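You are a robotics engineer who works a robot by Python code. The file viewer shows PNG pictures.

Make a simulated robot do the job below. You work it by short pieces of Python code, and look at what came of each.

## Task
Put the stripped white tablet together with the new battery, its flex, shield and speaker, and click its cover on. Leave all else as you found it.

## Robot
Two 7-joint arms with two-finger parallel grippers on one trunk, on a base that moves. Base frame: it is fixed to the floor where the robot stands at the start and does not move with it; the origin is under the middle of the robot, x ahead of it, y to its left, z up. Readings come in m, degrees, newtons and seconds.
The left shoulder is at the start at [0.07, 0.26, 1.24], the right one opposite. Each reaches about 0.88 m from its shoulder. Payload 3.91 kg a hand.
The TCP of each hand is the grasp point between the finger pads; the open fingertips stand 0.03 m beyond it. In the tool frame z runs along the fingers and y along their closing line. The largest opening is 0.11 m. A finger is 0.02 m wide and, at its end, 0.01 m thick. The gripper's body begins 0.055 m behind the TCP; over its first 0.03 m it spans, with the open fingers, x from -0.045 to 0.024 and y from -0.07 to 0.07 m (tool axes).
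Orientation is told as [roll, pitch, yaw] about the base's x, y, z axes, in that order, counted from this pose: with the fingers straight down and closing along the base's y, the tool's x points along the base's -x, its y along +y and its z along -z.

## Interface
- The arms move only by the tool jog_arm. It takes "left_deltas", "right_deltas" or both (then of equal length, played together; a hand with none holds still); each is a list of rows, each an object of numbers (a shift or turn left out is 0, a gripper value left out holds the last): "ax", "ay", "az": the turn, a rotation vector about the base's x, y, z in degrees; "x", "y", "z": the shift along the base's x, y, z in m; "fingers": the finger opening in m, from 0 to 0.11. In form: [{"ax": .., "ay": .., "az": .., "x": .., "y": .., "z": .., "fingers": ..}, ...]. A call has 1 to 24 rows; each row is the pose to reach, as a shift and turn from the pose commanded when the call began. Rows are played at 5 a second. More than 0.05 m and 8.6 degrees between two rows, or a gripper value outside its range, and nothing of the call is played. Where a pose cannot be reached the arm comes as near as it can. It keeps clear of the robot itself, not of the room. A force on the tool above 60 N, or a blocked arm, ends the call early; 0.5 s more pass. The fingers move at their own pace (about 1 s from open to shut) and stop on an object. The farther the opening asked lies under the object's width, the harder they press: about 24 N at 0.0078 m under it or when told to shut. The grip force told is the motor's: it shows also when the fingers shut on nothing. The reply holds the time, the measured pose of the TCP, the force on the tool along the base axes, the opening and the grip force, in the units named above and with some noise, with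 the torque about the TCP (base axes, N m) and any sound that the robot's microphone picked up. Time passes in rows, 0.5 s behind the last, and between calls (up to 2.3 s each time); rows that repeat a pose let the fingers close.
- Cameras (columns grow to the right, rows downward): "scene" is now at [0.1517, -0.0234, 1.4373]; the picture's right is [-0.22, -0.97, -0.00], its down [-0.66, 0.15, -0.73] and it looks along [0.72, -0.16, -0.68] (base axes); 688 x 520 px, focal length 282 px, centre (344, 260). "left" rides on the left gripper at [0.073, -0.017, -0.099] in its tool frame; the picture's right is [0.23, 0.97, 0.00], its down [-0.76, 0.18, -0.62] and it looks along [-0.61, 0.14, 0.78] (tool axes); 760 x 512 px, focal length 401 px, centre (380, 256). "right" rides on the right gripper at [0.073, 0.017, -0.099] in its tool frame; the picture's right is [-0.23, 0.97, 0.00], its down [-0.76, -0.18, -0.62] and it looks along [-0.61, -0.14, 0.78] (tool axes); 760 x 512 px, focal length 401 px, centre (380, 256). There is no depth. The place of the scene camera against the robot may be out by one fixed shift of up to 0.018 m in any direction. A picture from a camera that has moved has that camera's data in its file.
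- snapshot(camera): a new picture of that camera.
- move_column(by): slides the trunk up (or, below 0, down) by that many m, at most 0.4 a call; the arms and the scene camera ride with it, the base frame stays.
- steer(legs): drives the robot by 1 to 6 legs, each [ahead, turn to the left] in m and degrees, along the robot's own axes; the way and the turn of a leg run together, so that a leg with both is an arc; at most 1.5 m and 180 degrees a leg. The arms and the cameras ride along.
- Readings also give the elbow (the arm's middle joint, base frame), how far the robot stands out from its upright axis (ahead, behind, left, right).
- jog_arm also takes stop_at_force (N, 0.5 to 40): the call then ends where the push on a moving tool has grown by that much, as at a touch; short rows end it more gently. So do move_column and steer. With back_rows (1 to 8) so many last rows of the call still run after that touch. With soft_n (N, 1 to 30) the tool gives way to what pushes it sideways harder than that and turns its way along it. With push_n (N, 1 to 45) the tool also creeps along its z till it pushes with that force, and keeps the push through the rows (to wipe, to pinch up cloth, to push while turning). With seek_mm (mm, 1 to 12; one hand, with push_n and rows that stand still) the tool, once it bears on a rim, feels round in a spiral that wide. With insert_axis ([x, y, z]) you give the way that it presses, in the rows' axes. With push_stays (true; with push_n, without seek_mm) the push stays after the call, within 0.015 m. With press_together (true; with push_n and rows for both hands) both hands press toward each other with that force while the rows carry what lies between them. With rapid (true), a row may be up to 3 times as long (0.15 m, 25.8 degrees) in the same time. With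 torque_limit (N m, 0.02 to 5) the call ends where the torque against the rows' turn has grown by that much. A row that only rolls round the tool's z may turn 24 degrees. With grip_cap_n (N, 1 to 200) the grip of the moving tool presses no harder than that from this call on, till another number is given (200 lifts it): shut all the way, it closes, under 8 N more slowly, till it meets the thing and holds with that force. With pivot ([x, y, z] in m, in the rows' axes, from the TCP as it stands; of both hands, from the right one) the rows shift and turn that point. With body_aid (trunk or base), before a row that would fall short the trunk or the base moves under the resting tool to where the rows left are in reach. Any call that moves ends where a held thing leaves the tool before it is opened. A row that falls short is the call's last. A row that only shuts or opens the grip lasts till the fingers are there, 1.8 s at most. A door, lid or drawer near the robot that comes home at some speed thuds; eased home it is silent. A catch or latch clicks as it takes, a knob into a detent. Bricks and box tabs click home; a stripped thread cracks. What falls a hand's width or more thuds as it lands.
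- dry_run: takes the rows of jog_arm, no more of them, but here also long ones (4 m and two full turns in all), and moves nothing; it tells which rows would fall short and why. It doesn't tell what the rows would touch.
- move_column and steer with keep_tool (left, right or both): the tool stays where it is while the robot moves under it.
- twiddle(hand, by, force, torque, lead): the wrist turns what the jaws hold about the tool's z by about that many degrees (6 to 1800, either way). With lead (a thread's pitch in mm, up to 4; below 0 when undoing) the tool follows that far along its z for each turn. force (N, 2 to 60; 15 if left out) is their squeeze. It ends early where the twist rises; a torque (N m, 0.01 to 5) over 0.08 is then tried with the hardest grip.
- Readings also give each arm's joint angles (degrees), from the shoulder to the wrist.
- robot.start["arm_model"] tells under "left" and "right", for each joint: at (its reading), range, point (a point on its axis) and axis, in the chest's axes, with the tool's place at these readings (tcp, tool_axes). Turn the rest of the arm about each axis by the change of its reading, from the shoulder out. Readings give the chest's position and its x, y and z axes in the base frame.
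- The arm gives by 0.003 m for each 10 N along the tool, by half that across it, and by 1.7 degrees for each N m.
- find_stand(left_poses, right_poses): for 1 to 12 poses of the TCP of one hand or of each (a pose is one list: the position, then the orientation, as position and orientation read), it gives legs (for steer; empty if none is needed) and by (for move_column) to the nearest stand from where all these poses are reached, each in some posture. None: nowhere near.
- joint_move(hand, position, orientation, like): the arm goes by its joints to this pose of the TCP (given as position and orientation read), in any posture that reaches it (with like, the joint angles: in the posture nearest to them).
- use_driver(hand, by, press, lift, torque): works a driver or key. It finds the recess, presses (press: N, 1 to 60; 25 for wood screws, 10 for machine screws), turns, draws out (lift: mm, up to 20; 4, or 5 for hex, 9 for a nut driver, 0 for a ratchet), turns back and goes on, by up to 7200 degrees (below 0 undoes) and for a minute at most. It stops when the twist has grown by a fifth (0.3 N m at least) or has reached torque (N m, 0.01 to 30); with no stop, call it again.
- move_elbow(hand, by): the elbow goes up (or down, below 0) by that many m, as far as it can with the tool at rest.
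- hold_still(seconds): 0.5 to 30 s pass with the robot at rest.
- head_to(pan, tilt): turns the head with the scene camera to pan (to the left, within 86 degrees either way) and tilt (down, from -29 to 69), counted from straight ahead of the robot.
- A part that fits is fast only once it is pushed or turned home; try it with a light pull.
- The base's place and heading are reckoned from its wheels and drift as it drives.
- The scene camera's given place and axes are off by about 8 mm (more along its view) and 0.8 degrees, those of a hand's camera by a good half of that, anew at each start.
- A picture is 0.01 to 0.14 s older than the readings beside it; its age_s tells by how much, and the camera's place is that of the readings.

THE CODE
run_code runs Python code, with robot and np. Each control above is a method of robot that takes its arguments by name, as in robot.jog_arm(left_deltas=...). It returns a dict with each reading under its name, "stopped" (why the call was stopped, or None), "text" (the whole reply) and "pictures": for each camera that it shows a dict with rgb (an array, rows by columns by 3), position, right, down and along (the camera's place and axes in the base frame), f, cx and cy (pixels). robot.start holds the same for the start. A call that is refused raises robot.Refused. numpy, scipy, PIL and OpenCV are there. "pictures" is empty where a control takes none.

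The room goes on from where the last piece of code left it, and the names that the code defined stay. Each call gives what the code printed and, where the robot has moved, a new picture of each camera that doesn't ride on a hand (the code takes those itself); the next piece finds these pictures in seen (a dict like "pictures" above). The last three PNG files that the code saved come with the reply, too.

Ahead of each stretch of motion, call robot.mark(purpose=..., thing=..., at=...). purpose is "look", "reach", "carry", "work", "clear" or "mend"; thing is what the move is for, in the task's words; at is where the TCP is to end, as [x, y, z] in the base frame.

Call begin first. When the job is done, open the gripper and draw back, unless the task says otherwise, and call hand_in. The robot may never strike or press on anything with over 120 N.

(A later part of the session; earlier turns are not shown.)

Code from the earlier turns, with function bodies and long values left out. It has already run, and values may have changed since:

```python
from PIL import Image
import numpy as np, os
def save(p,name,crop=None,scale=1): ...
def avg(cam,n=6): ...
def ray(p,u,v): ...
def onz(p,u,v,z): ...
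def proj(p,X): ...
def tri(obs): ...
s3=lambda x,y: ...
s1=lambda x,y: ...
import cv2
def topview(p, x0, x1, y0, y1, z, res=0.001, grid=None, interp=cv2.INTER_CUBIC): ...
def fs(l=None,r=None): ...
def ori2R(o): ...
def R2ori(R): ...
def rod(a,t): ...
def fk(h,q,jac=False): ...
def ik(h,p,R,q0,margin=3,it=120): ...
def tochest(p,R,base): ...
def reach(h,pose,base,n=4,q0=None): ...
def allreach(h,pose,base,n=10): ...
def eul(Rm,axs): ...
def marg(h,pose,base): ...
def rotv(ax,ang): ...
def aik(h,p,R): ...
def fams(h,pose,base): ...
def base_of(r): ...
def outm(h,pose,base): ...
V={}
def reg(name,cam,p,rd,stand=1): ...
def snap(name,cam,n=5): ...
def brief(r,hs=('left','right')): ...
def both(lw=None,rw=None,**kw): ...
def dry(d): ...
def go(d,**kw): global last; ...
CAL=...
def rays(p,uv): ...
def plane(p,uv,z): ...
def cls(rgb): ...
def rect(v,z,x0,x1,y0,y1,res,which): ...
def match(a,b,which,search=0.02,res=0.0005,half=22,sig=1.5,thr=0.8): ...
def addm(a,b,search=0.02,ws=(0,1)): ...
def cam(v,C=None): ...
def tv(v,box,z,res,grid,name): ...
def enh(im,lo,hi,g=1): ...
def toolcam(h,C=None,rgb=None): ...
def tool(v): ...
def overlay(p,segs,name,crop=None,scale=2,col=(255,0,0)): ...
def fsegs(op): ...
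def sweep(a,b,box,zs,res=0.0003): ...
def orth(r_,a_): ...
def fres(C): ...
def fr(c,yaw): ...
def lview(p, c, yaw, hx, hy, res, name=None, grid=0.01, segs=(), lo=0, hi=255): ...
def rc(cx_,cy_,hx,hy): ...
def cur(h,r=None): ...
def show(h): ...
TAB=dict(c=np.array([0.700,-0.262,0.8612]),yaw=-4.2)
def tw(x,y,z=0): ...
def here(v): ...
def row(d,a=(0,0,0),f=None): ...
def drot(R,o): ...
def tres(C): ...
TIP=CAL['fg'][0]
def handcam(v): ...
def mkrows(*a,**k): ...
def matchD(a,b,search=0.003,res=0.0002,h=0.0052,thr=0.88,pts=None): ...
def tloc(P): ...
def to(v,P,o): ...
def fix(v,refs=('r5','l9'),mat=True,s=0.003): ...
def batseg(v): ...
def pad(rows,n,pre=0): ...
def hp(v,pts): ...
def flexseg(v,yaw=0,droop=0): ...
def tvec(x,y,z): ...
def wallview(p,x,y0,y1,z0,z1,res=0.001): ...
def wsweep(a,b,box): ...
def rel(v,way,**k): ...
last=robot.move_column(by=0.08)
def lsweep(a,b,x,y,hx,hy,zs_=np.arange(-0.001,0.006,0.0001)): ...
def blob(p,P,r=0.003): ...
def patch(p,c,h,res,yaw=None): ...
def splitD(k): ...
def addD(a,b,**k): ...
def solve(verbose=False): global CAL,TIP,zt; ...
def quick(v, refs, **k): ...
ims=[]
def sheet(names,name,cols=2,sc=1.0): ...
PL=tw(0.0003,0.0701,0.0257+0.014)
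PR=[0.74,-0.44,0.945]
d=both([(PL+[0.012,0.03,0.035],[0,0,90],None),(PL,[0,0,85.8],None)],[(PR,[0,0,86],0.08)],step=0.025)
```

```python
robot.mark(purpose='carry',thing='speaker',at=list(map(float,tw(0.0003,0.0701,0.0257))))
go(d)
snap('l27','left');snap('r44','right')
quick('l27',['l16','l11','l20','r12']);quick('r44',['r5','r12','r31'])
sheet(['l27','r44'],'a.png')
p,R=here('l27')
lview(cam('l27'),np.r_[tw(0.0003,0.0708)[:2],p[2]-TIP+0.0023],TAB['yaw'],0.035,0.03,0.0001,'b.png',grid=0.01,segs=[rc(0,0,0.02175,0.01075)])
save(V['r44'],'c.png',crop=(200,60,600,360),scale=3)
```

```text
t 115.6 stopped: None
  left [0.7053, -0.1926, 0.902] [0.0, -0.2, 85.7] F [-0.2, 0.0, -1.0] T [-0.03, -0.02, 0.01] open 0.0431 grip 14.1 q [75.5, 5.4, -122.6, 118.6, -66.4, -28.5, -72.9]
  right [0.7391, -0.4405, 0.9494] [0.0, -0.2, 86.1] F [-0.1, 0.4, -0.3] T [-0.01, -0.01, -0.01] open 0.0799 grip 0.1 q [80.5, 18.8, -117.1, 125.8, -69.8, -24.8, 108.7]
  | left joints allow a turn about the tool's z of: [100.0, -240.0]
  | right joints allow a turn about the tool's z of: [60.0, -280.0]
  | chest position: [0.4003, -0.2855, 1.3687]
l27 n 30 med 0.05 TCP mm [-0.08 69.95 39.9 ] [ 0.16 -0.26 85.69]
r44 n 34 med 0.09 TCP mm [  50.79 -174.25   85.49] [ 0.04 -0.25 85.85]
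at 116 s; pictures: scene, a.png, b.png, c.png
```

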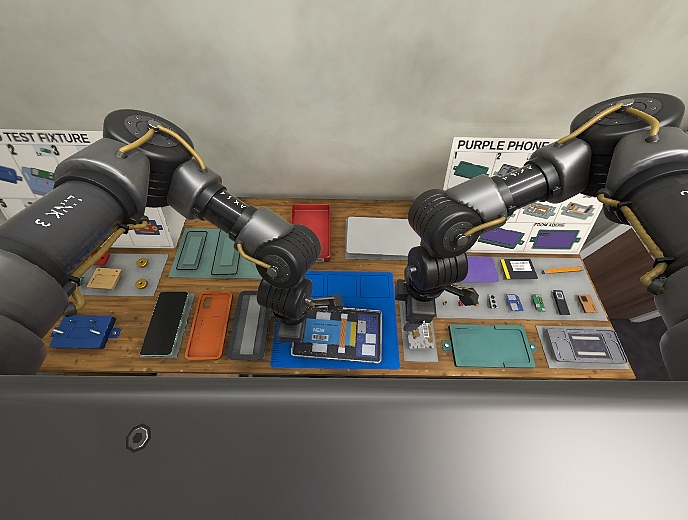

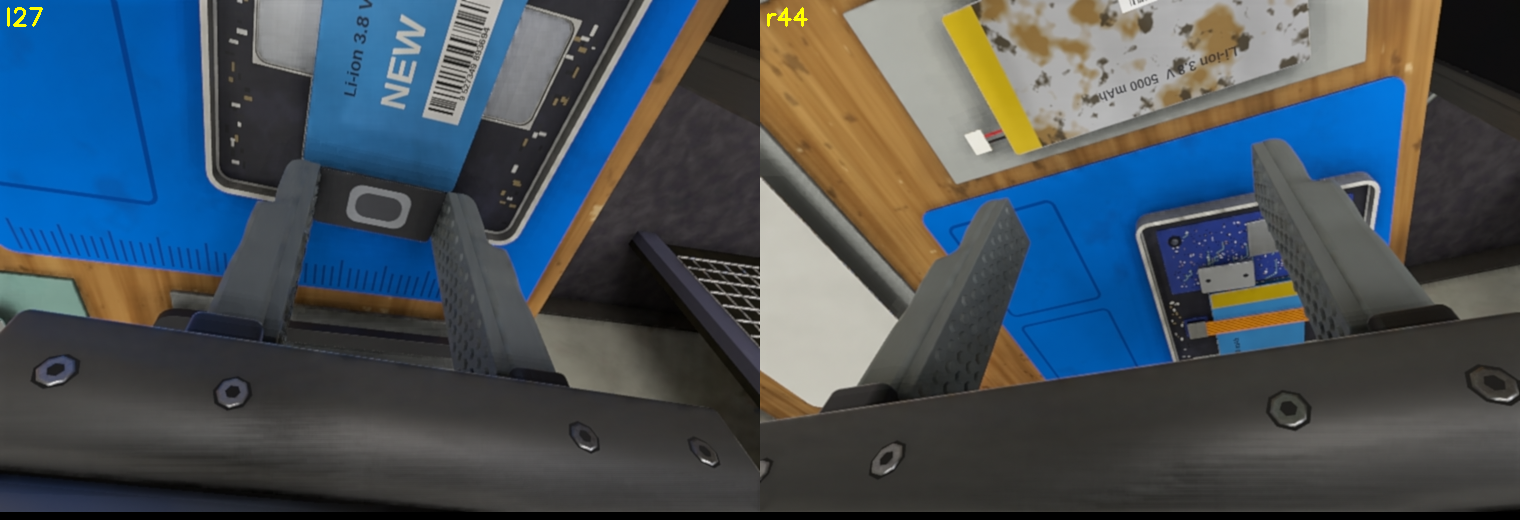

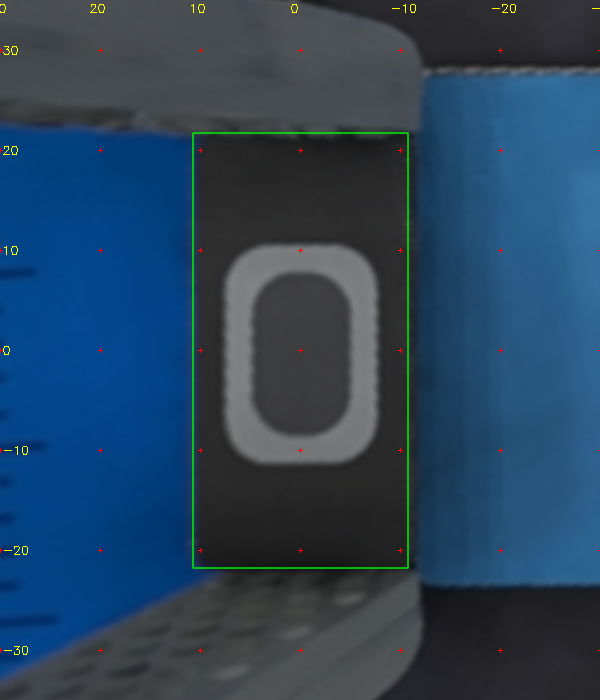

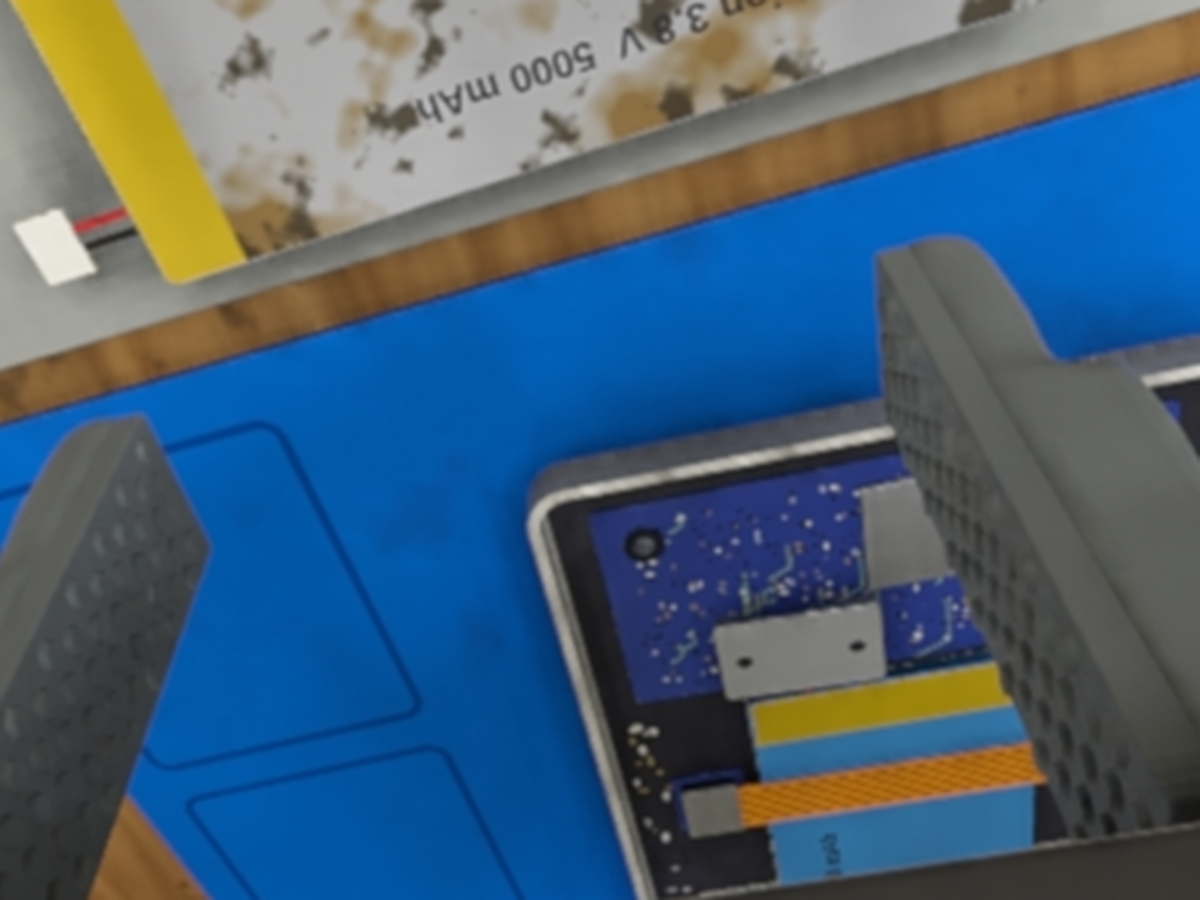

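```python
dv=tvec(0.0003,0,0)
zs_=[-0.005,-0.009,-0.011]+list(-0.011-0.0008*np.arange(1,10))
go(dict(left_deltas=[row(dv+[0,0,z]) for z in zs_]),stop_at_force=7)
snap('l28','left');quick('l28',['l16','l11','l27','r12'])
p,R=here('l28')
lview(cam('l28'),tw(0.0003,0.0708,0.0047),TAB['yaw'],0.035,0.03,0.0001,'b.png',grid=0.01,segs=[rc(0,0,0.02175,0.01075)])
save(V['l28'],'a.png',crop=(200,60,600,360),scale=3)
```

```text
t 118.3 stopped: stopped in row 11 (left hand): the force on the tool changed by as much as was asked; the commanded pose now lies on the row's line, as far along as the tool got
  left [0.7075, -0.1913, 0.8885] [0.0, -0.2, 85.7] F [0.2, 0.0, 0.7] T [-0.03, -0.04, 0.0] open 0.0431 grip 14.4 q [73.9, 5.7, -123.1, 116.3, -65.3, -29.3, -75.4]
  | left joints allow a turn about the tool's z of: [100.0, -250.0]
  | chest position: [0.4003, -0.2852, 1.3686]
  | stopped in row 11 (left hand): the force on the tool changed by as much as was asked; the commanded pose now lies on the row's line, as far along as the tool got
l28 n 35 med 0.04 TCP mm [ 1.34 70.07 26.69] [ 0.13 -0.2  85.74]
at 118 s; pictures: scene, b.png, a.png
```

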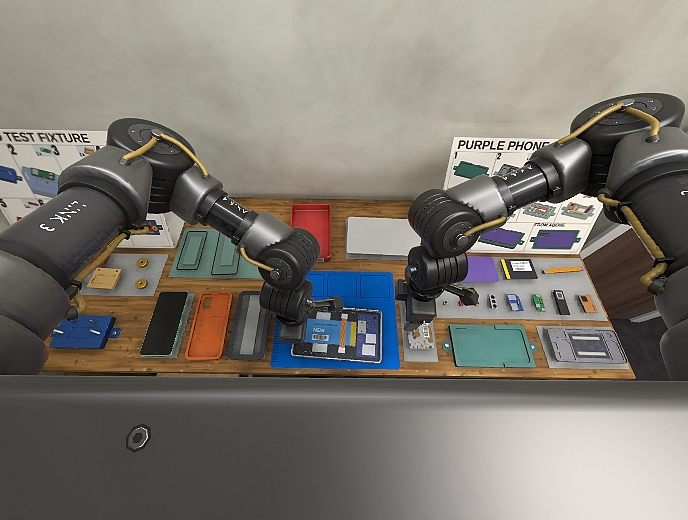

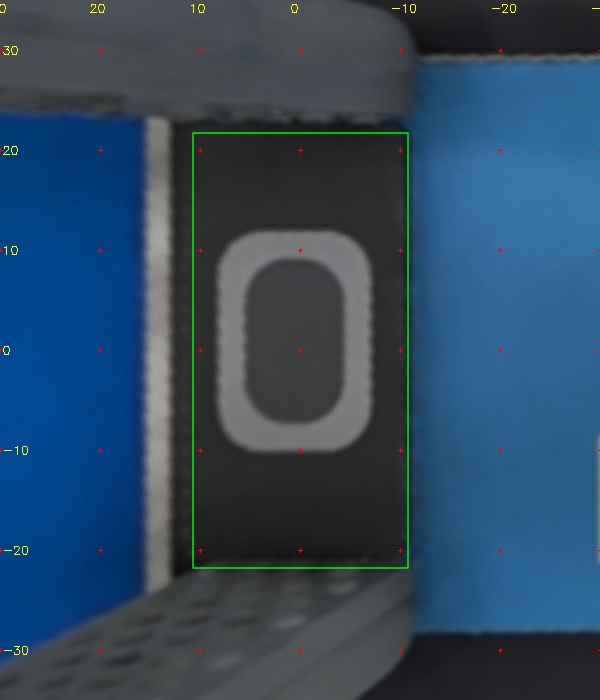

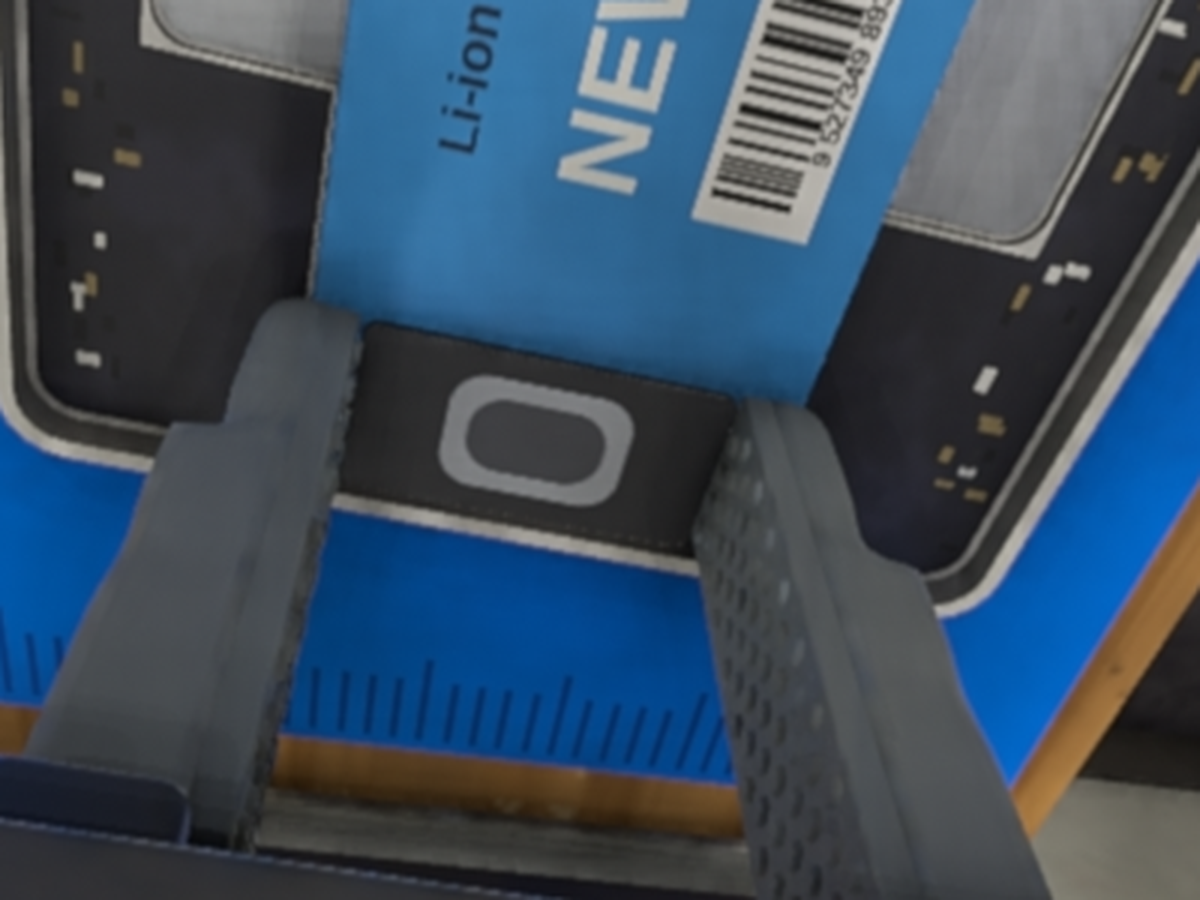

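```python
ims=[]
for v in ['r5','l11','l16','l20']:
    ims.append(lview(cam(v),tw(0,0.068,0.0),TAB['yaw'],0.066,0.028,0.00015,None,grid=None,lo=15,hi=90))
Image.fromarray(np.concatenate(ims,1)).save('a.png')
ims=[]
for v in ['r5','r8','r9','l20']:
    ims.append(lview(cam(v),tw(0.018,-0.08,0.0013),TAB['yaw'],0.04,0.025,0.00012,None,grid=None,lo=15,hi=160))
Image.fromarray(np.concatenate(ims,1)).save('b.png')
```

```text
at 118 s; pictures: a.png, b.png
```

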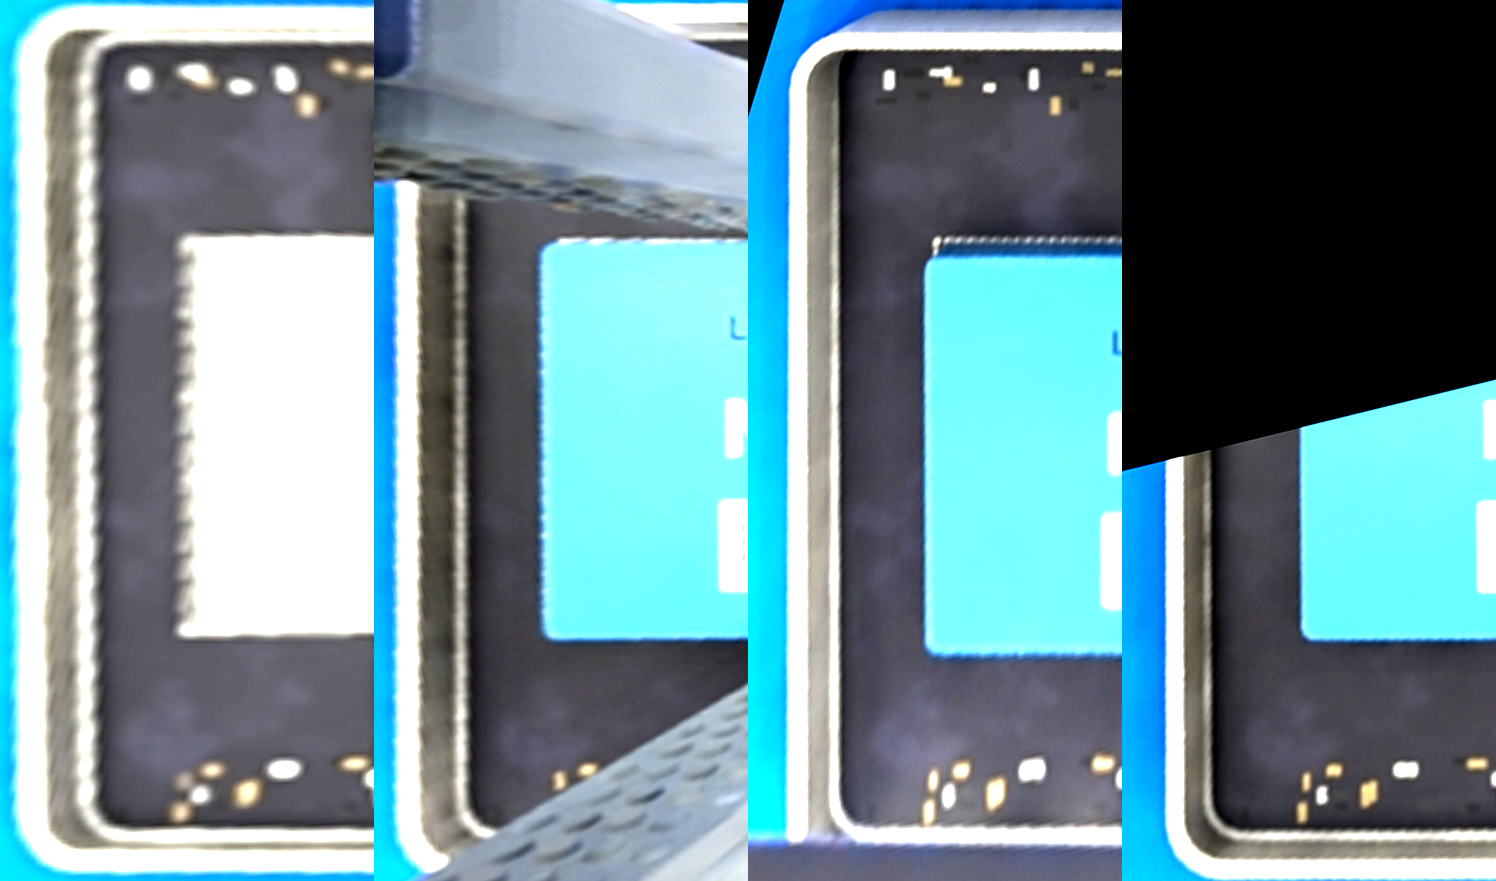

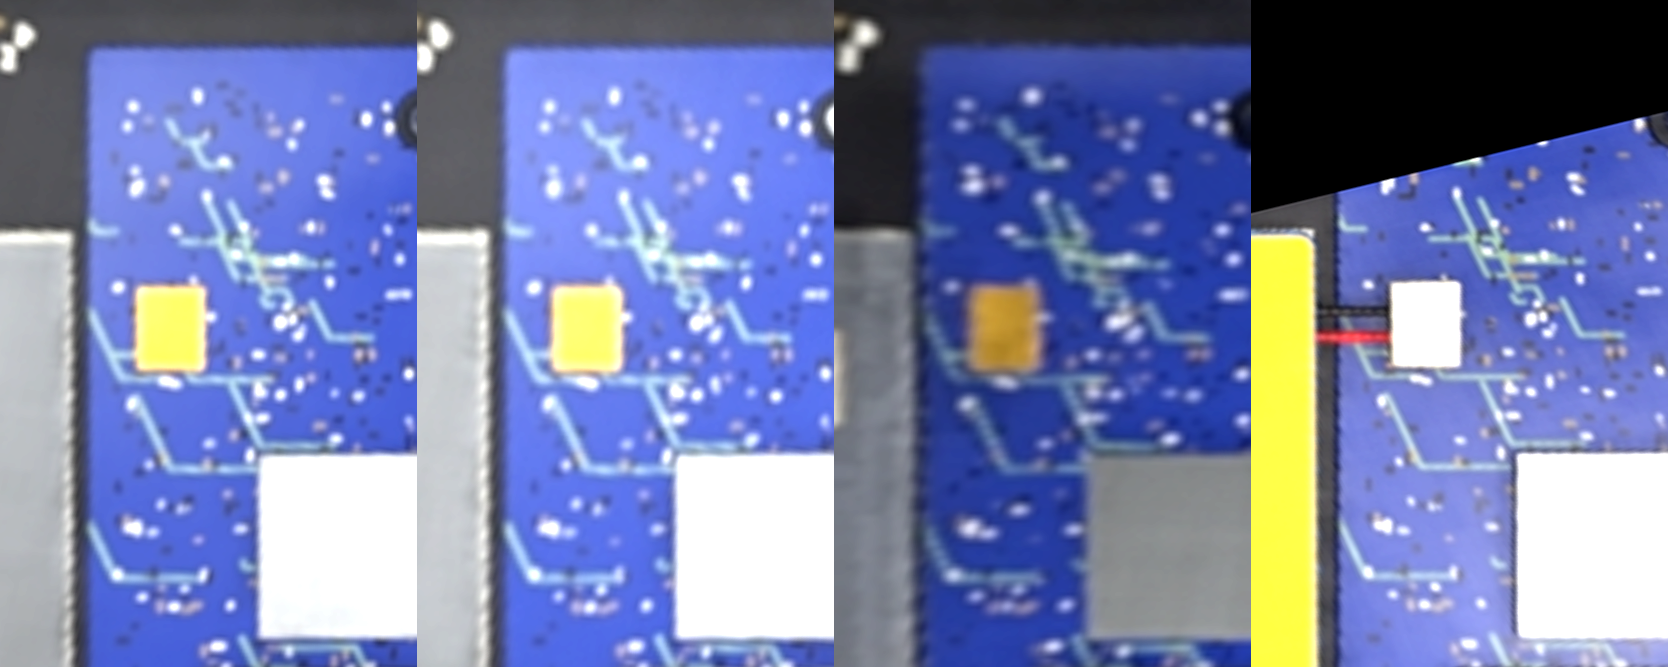

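```python
robot.mark(purpose='work',thing='speaker',at=list(map(float,tw(0.0003,0.072,0.028))))
dv=tvec(-0.001,0,0)
rows=[row(dv+[0,0,0.0]),row(dv+[0,0,-0.0005]),row(dv+[0,0,-0.0005],f=0.050),row(dv+[0,0,0.003],f=0.050),row(dv+[0,0,0.008],f=0.050),row(dv+[0,0,0.009],f=0.050),row(dv+[0,0,0.009],f=0.0)]
go(dict(left_deltas=rows))
snap('l29','left');quick('l29',['l16','l11','l28','r12'])
lview(cam('l29'),tw(0.0003,0.0708,0.0047),TAB['yaw'],0.035,0.03,0.0001,'b.png',grid=0.01,segs=[rc(0,0,0.02175,0.01075)])
save(V['l29'],'a.png',crop=(200,60,600,360),scale=3)
```

```text
t 120.9 stopped: None
  left [0.7061, -0.1931, 0.8963] [0.0, -0.2, 85.7] F [-0.4, 0.0, -0.2] T [-0.01, 0.02, 0.0] open 0.0 grip 18.8 q [74.7, 5.5, -122.7, 117.6, -66.1, -28.9, -73.9]
  | left joints allow a turn about the tool's z of: [100.0, -250.0]
  | chest position: [0.4005, -0.2853, 1.3687]
l29 n 34 med 0.04 TCP mm [ 0.01 69.61 34.29] [ 0.05 -0.27 85.76]
at 121 s; pictures: scene, b.png, a.png
```

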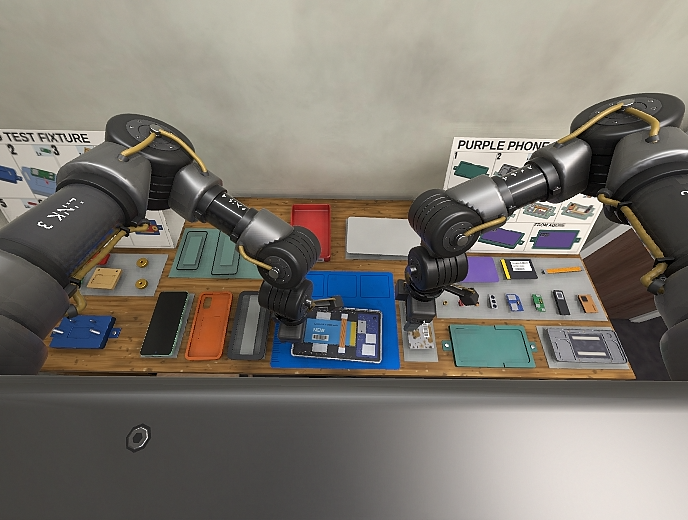

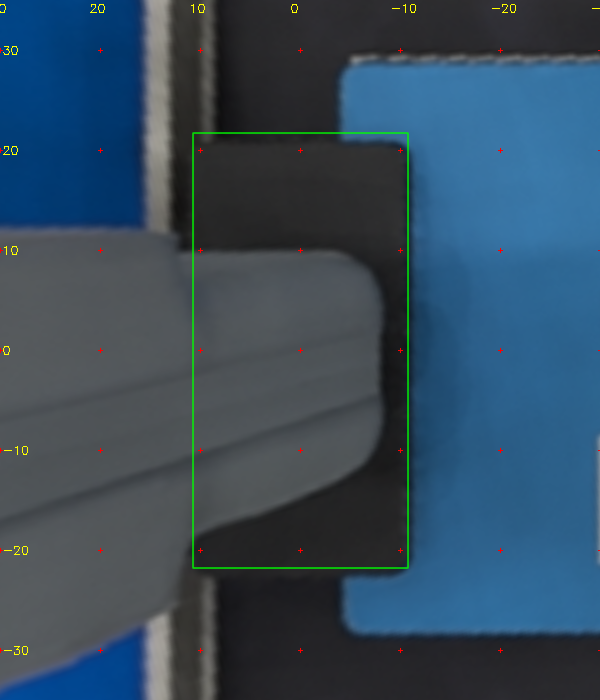

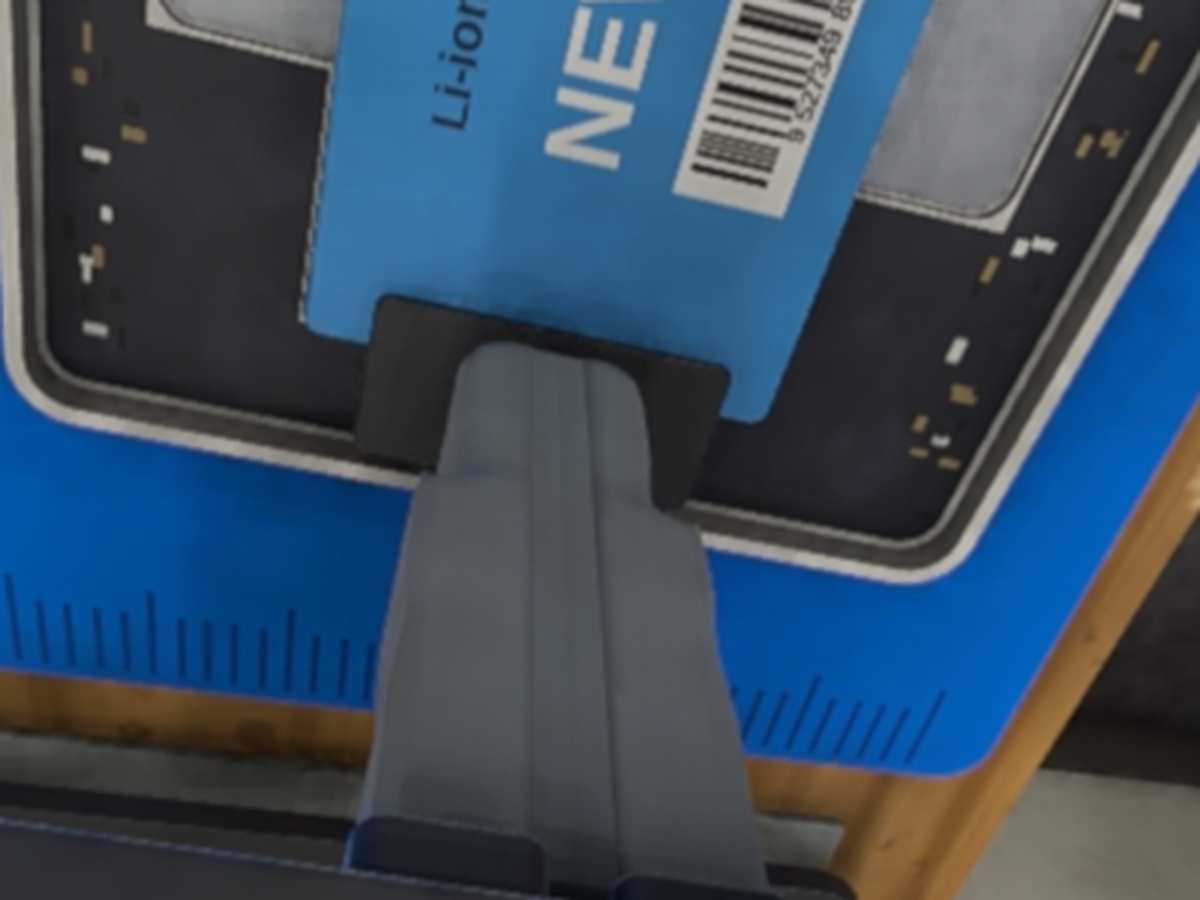

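```python
dv=tvec(-0.0005,0.001,0)
zs_=[-0.003,-0.005]+list(-0.005-0.0008*np.arange(1,11))
go(dict(left_deltas=[row(dv+[0,0,z]) for z in zs_]),stop_at_force=13)
snap('l30','left');quick('l30',['l16','l11','l29','r12'])
lview(cam('l30'),tw(0.0003,0.0708,0.0047),TAB['yaw'],0.035,0.03,0.0001,'b.png',grid=0.01,segs=[rc(0,0,0.02175,0.01075)])
print(last['text'])
```

```text
t 123.9 stopped: stopped in row 12 (left hand): the force on the tool changed by as much as was asked; the commanded pose now lies on the row's line, as far along as the tool got
  left [0.7057, -0.19, 0.8907] [-0.2, 0.0, 86.0] F [0.9, 0.4, 0.9] T [-0.03, 0.04, -0.06] open 0.0 grip 18.5 q [73.9, 5.9, -123.0, 117.1, -65.6, -29.8, -74.9]
  | left joints allow a turn about the tool's z of: [100.0, -250.0]
  | chest position: [0.4004, -0.2853, 1.3685]
  | heard: snap
  | stopped in row 12 (left hand): the force on the tool changed by as much as was asked; the commanded pose now lies on the row's line, as far along as the tool got
l30 n 35 med 0.05 TCP mm [-0.58 70.84 28.37] [-0.14 -0.03 85.8 ]
time_s: 123.9
left_position: [0.7057, -0.19, 0.8907]
left_orientation: [-0.2, 0.0, 86.0]
left_force: [0.9, 0.4, 0.9]
left_ft_torque: [-0.03, 0.04, -0.06]
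left_opening: 0.0
left_grasp_force: 18.5
left_joint angles: [73.9, 5.9, -123.0, 117.1, -65.6, -29.8, -74.9]
left_elbow: [0.8306, -0.0122, 1.2467]
right_position: [0.7393, -0.4407, 0.9493]
right_orientation: [0.0, -0.1, 86.1]
right_force: [0.2, 0.0, -0.5]
right_ft_torque: [0.01, -0.02, -0.01]
right_opening: 0.0799
right_grasp_force: 0.0
right_joint angles: [80.5, 18.8, -117.1, 125.9, -69.8, -24.7, 108.8]
right_elbow: [0.8326, -0.6405, 1.2942]
left joints allow a turn about the tool's z of: [100.0, -250.0]
trunk travel left (down, up): [-0.879, 0.061]
robot x, y, heading: [0.4012, -0.2917, 0.3]
stands out: [0.508, 0.284, 0.352, 0.431]
chest position: [0.4004, -0.2853, 1.3685]
chest axes: [[1.0, 0.0018, -0.0001], [-0.0018, 1.0, 0.0001], [0.0001, -0.0001, 1.0]]
head pan, tilt: [0.0, 62.0]
heard: snap
stopped in row 12 (left hand): the force on the tool changed by as much as was asked; the commanded pose now lies on the row's line, as far along as the tool got
at 124 s; pictures: scene, b.png
```

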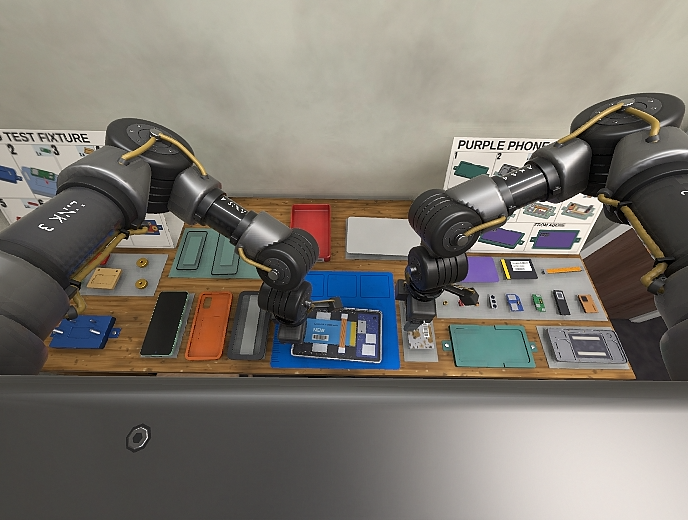

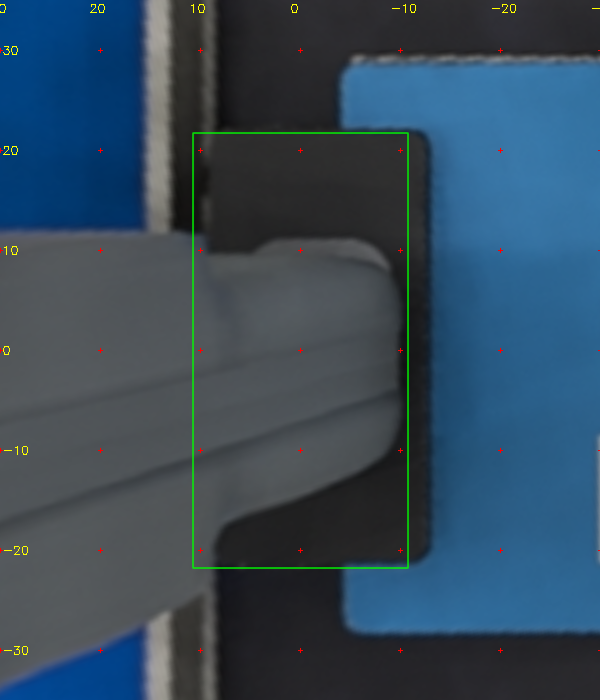

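```python
names=['r%d'%i for i in range(28,45)]
ims=[]
for v in names:
    im=lview(cam(v),tw(0.0184,-0.075,0.0046),TAB['yaw'],0.024,0.018,0.00012,None,grid=None,segs=[rc(0,0,0.016,0.010)])
    cv2.putText(im,v,(5,20),0,0.7,(255,255,0),2);ims.append(im)
while len(ims)%6: ims.append(ims[0]*0)
Image.fromarray(np.concatenate([np.concatenate(ims[i:i+6],1) for i in range(0,len(ims),6)],0)).save('a.png')
for v in names: print(v,(tloc(here(v)[0])*1e3).round(1),R2ori(here(v)[1]).round(1), v in CAL['vp'])
print(V['r43'].keys())
```

```text
r28 [ 20.5 -77.3  25.8] [ 0.5 -0.3 86.2] True
r29 [ 17.9 -79.8  26.2] [ 0.1 -0.2 85.7] True
r30 [ 17.9 -78.   26. ] [ 0.  -0.3 85.6] True
r31 [ 18.8 -76.4  31.3] [ 0.  -0.2 85.6] True
r32 [ 18.4 -74.6  28.8] [ 0.  -0.1 85.7] True
r33 [ 18.6 -74.5  28.1] [-0.  -0.2 85.7] True
r34 [ 19.1 -75.7  28.3] [ 0.3 -0.2 87.3] True
r35 [ 19.2 -75.8  27.9] [ 0.1 -0.1 87.3] True
r36 [ 18.5 -77.9  47. ] [  0.1  -0.  -93.7] True
r37 [ 17.1 -77.7  26.8] [  0.   -0.1 -93.8] True
r38 [ 18.  -77.6  38. ] [ -0.1  -0.1 -93.9] True
r39 [ 17.4 -73.   32.9] [-0.  -0.2 85.7] True
r40 [ 18.3 -74.5  25.9] [ 0.  -0.2 85.9] True
r41 [ 19.2 -74.1  28.3] [ 0.1 -0.2 85.9] True
r42 [ 19.2 -73.5  27.5] [-0.  -0.1 85.9] True
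r43 [ 19.4 -73.7  50.1] [-0.  -0.2 85.9] True
r44 [  50.8 -174.3   85.5] [ 0.  -0.3 85.8] True
dict_keys(['position', 'right', 'down', 'along', 'f', 'cx', 'cy', 'age_s', 'rgb', 'cam', 'stand', 'rd'])
at 124 s; pictures: a.png
```

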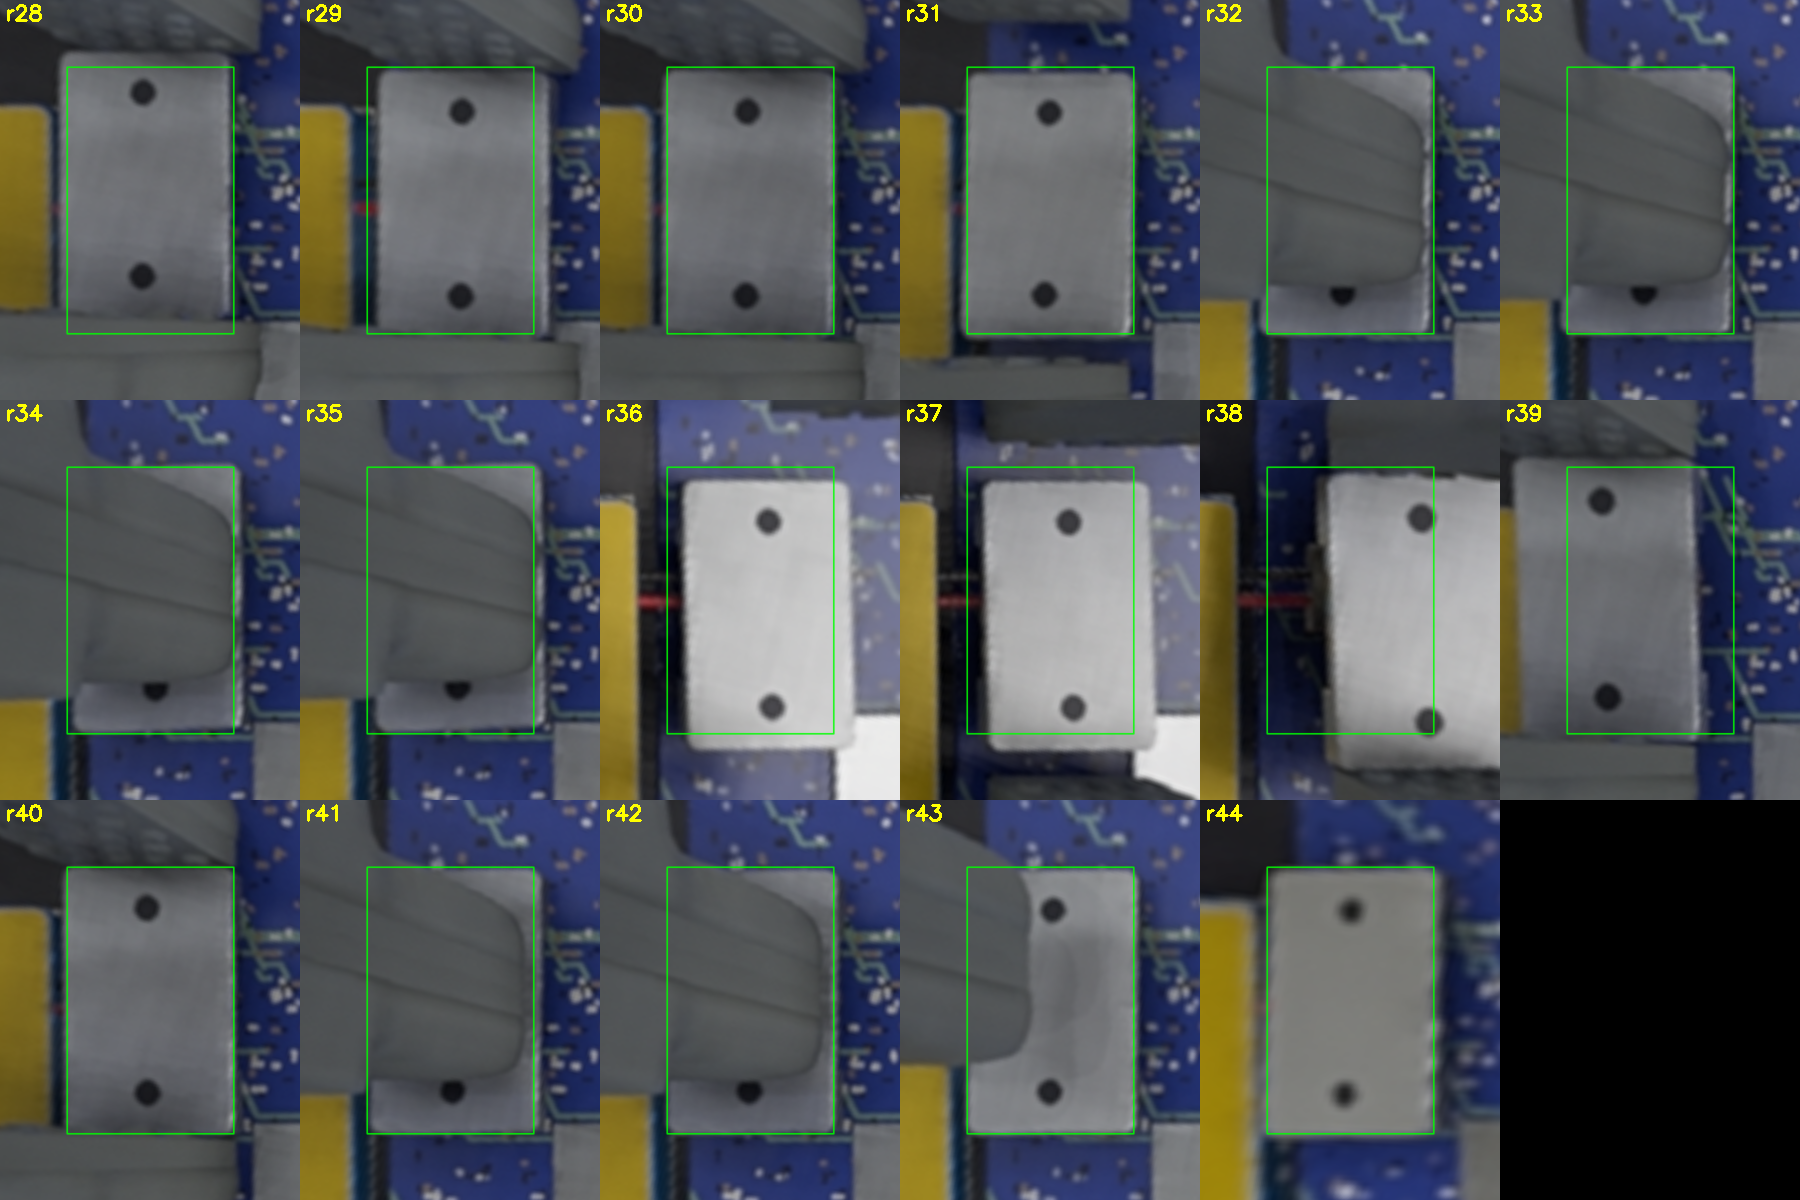

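```python
def hole(v,x,y,z=0.0046,r=0.003):
    res=0.00005
    for it in range(3):
        im=lview(cam(v),tw(x,y,z),TAB['yaw'],r,r,res,grid=None).astype(np.float32).mean(2)
        n=im.shape[0];A,B=np.meshgrid(r-np.arange(n)*res,r-np.arange(im.shape[1])*res,indexing='ij')
        rr=np.hypot(A,B);bg=np.median(im[(rr>0.0023)&(rr<0.003)]);w=np.clip((bg-im)/(bg-im[rr<0.002].min())-0.3,0,None)*(rr<0.0026)
        x+=(w*A).sum()/w.sum();y+=(w*B).sum()/w.sum()
    return x,y
H={}
for v,yy in [('r30',-0.0745),('r31',-0.0745),('r36',-0.077),('r37',-0.077),('r40',-0.0745),('r43',-0.075),('r44',-0.075)]:
    o=[]
    for xx in (0.0292,0.0072):
        x,y=hole(v,xx-(0.0015 if yy<-0.076 else 0),yy);o.append((x,y));H[v,xx]=proj(cam(v),tw(x,y,0.0046))
    print(v,(np.array(o)*1e3).round(2).tolist(),'cam',(tloc(cam(v)['position'])*1e3).round(0))
for a,b in [('r43','r44'),('r36','r37')]:
    for xx in (0.0292,0.0072):
        X,e=tri([(cam(v),*H[v,xx]) for v in (a,b)]);print(a,b,(tloc(X)*1e3).round(2),e)
save(V['r43'],'a.png',crop=(310,100,450,200),scale=9)
save(V['r44'],'b.png',crop=(420,235,520,305),scale=12)
```

```text
r30 [[29.11, -74.65], [6.88, -74.46]] cam [  -1. -146.  121.]
r31 [[28.93, -74.88], [7.02, -74.3]] cam [  -0. -144.  126.]
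r36 [[27.88, -77.17], [5.59, -77.59]] cam [ 36. -10. 142.]
r37 [[27.8, -77.2], [5.48, -77.74]] cam [ 35. -10. 122.]
r40 [[29.53, -74.57], [7.25, -74.66]] cam [  -0. -142.  121.]
r43 [[29.21, -75.3], [7.45, -74.93]] cam [   1. -142.  145.]
r44 [[29.13, -75.11], [7.1, -74.29]] cam [  32. -242.  181.]
r43 r44 [ 29.13 -75.48   4.99] [array([-0.,  0.]), array([ 0., -0.])]
r43 r44 [  7.34 -75.63   6.02] [array([ 0.1, -0.1]), array([-0.1,  0. ])]
r36 r37 [ 27.87 -76.95   5.04] [array([-0.1,  0. ]), array([ 0.1, -0. ])]
r36 r37 [  6.   -76.64   6.52] [array([-0.1, -0. ]), array([0.1, 0. ])]
at 124 s; pictures: a.png, b.png
```

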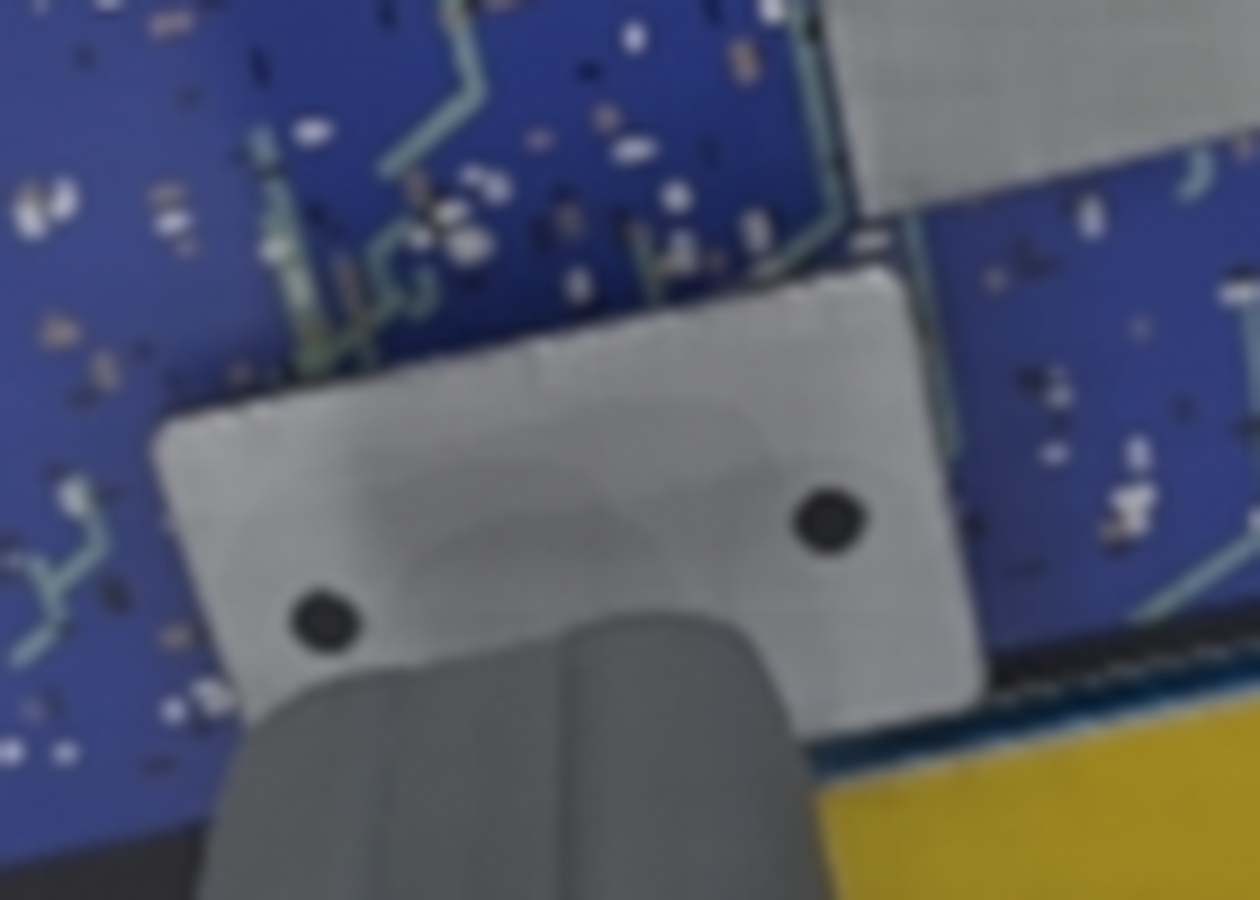

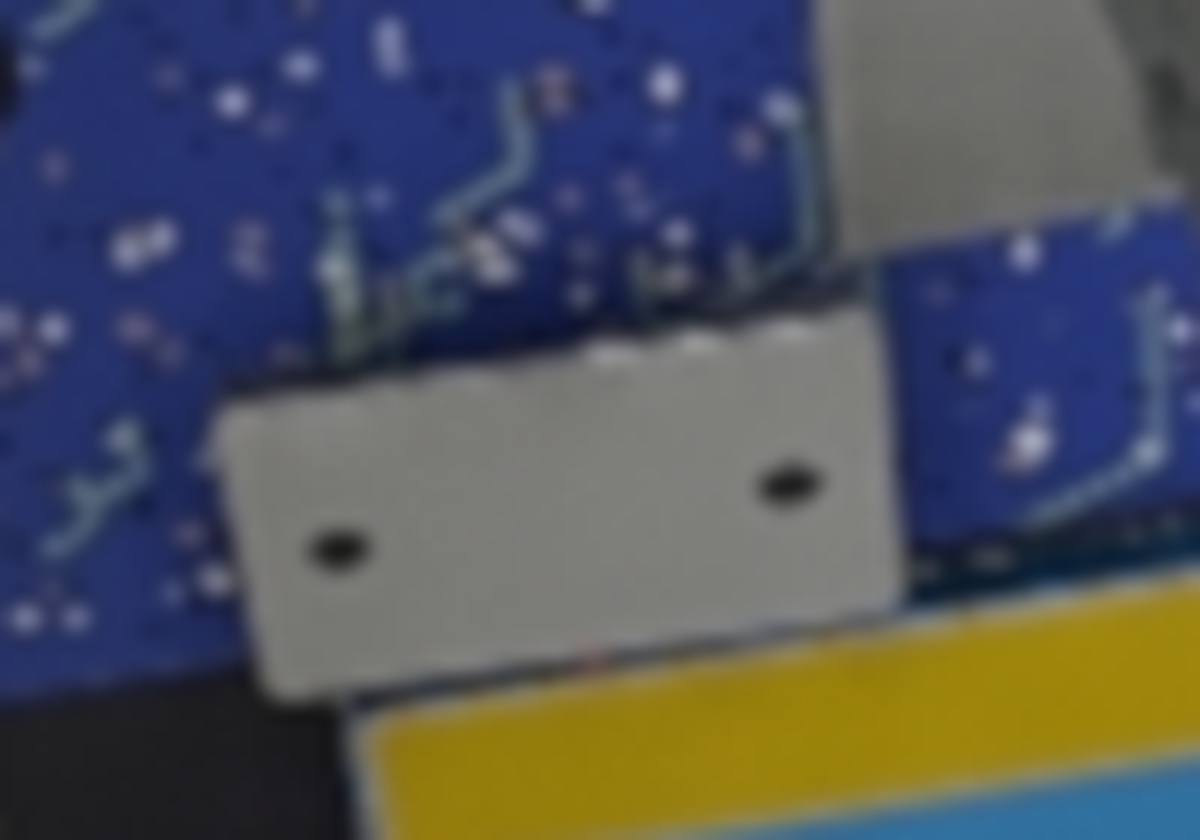

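```python
def cropat(v,P,half,scale,lo=0,hi=255):
    u=proj(cam(v),P);b=(int(u[0]-half[0]),int(u[1]-half[1]),int(u[0]+half[0]),int(u[1]+half[1]))
    im=np.array(Image.fromarray(V[v]['rgb']).crop(b).resize((2*half[0]*scale,2*half[1]*scale),Image.BICUBIC));im=enh(im,lo,hi).copy()
    cv2.putText(im,v,(5,20),0,0.7,(255,255,0),2);return im
P=tw(0.0184,-0.075,0.0046)
ims=[cropat(v,P,(70,50),6,0,200) for v in ['r27','r28','r31','r36','r38','r39']]
Image.fromarray(np.concatenate([np.concatenate(ims[i:i+2],1) for i in range(0,6,2)],0)).save('a.png')
for v in ['r12','r13','r16','r17','r18','r19','r20','r23','r24','r25','r26','r27','l12','l13','l14','l15','l16','l17','l18','l19','l20']:
    print(v,(tloc(cam(v)['position'])*1e3).round(0),proj(cam(v),P).round(0),v in CAL['vp'])
```

```text
r12 [  -2. -141.  133.] [365. 179.] True
r13 [  -1. -150.  146.] [377. 184.] False
r16 [  28. -243.  173.] [462. 291.] True
r17 [  28. -243.  173.] [463. 291.] True
r18 [  28. -243.  173.] [463. 291.] True
r19 [  27. -243.  173.] [461. 291.] True
r20 [  28. -243.  173.] [462. 291.] False
r23 [ 322. -147.  117.] [ 298. 1427.] True
r24 [ 322. -147.  113.] [ 302. 1375.] True
r25 [ 318. -147.  202.] [ 141. 3993.] False
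r26 [  -0. -145.  134.] [375. 191.] True
r27 [  -1. -146.  121.] [371. 208.] True
l12 [ 19. 490. 170.] [1239.  324.] True
l13 [ 56. 497. 121.] [1241.  442.] False
l14 [ 57. 496. 117.] [1246.  449.] False
l15 [ 70. 492. 161.] [1093.  396.] False
l16 [115. -13. 135.] [467. 263.] True
l17 [117. -15. 127.] [466. 277.] True
l18 [118. -13. 126.] [466. 285.] True
l19 [119. -13. 124.] [466. 285.] True
l20 [ 38.  -9. 157.] [545.  63.] True
at 124 s; pictures: a.png
```

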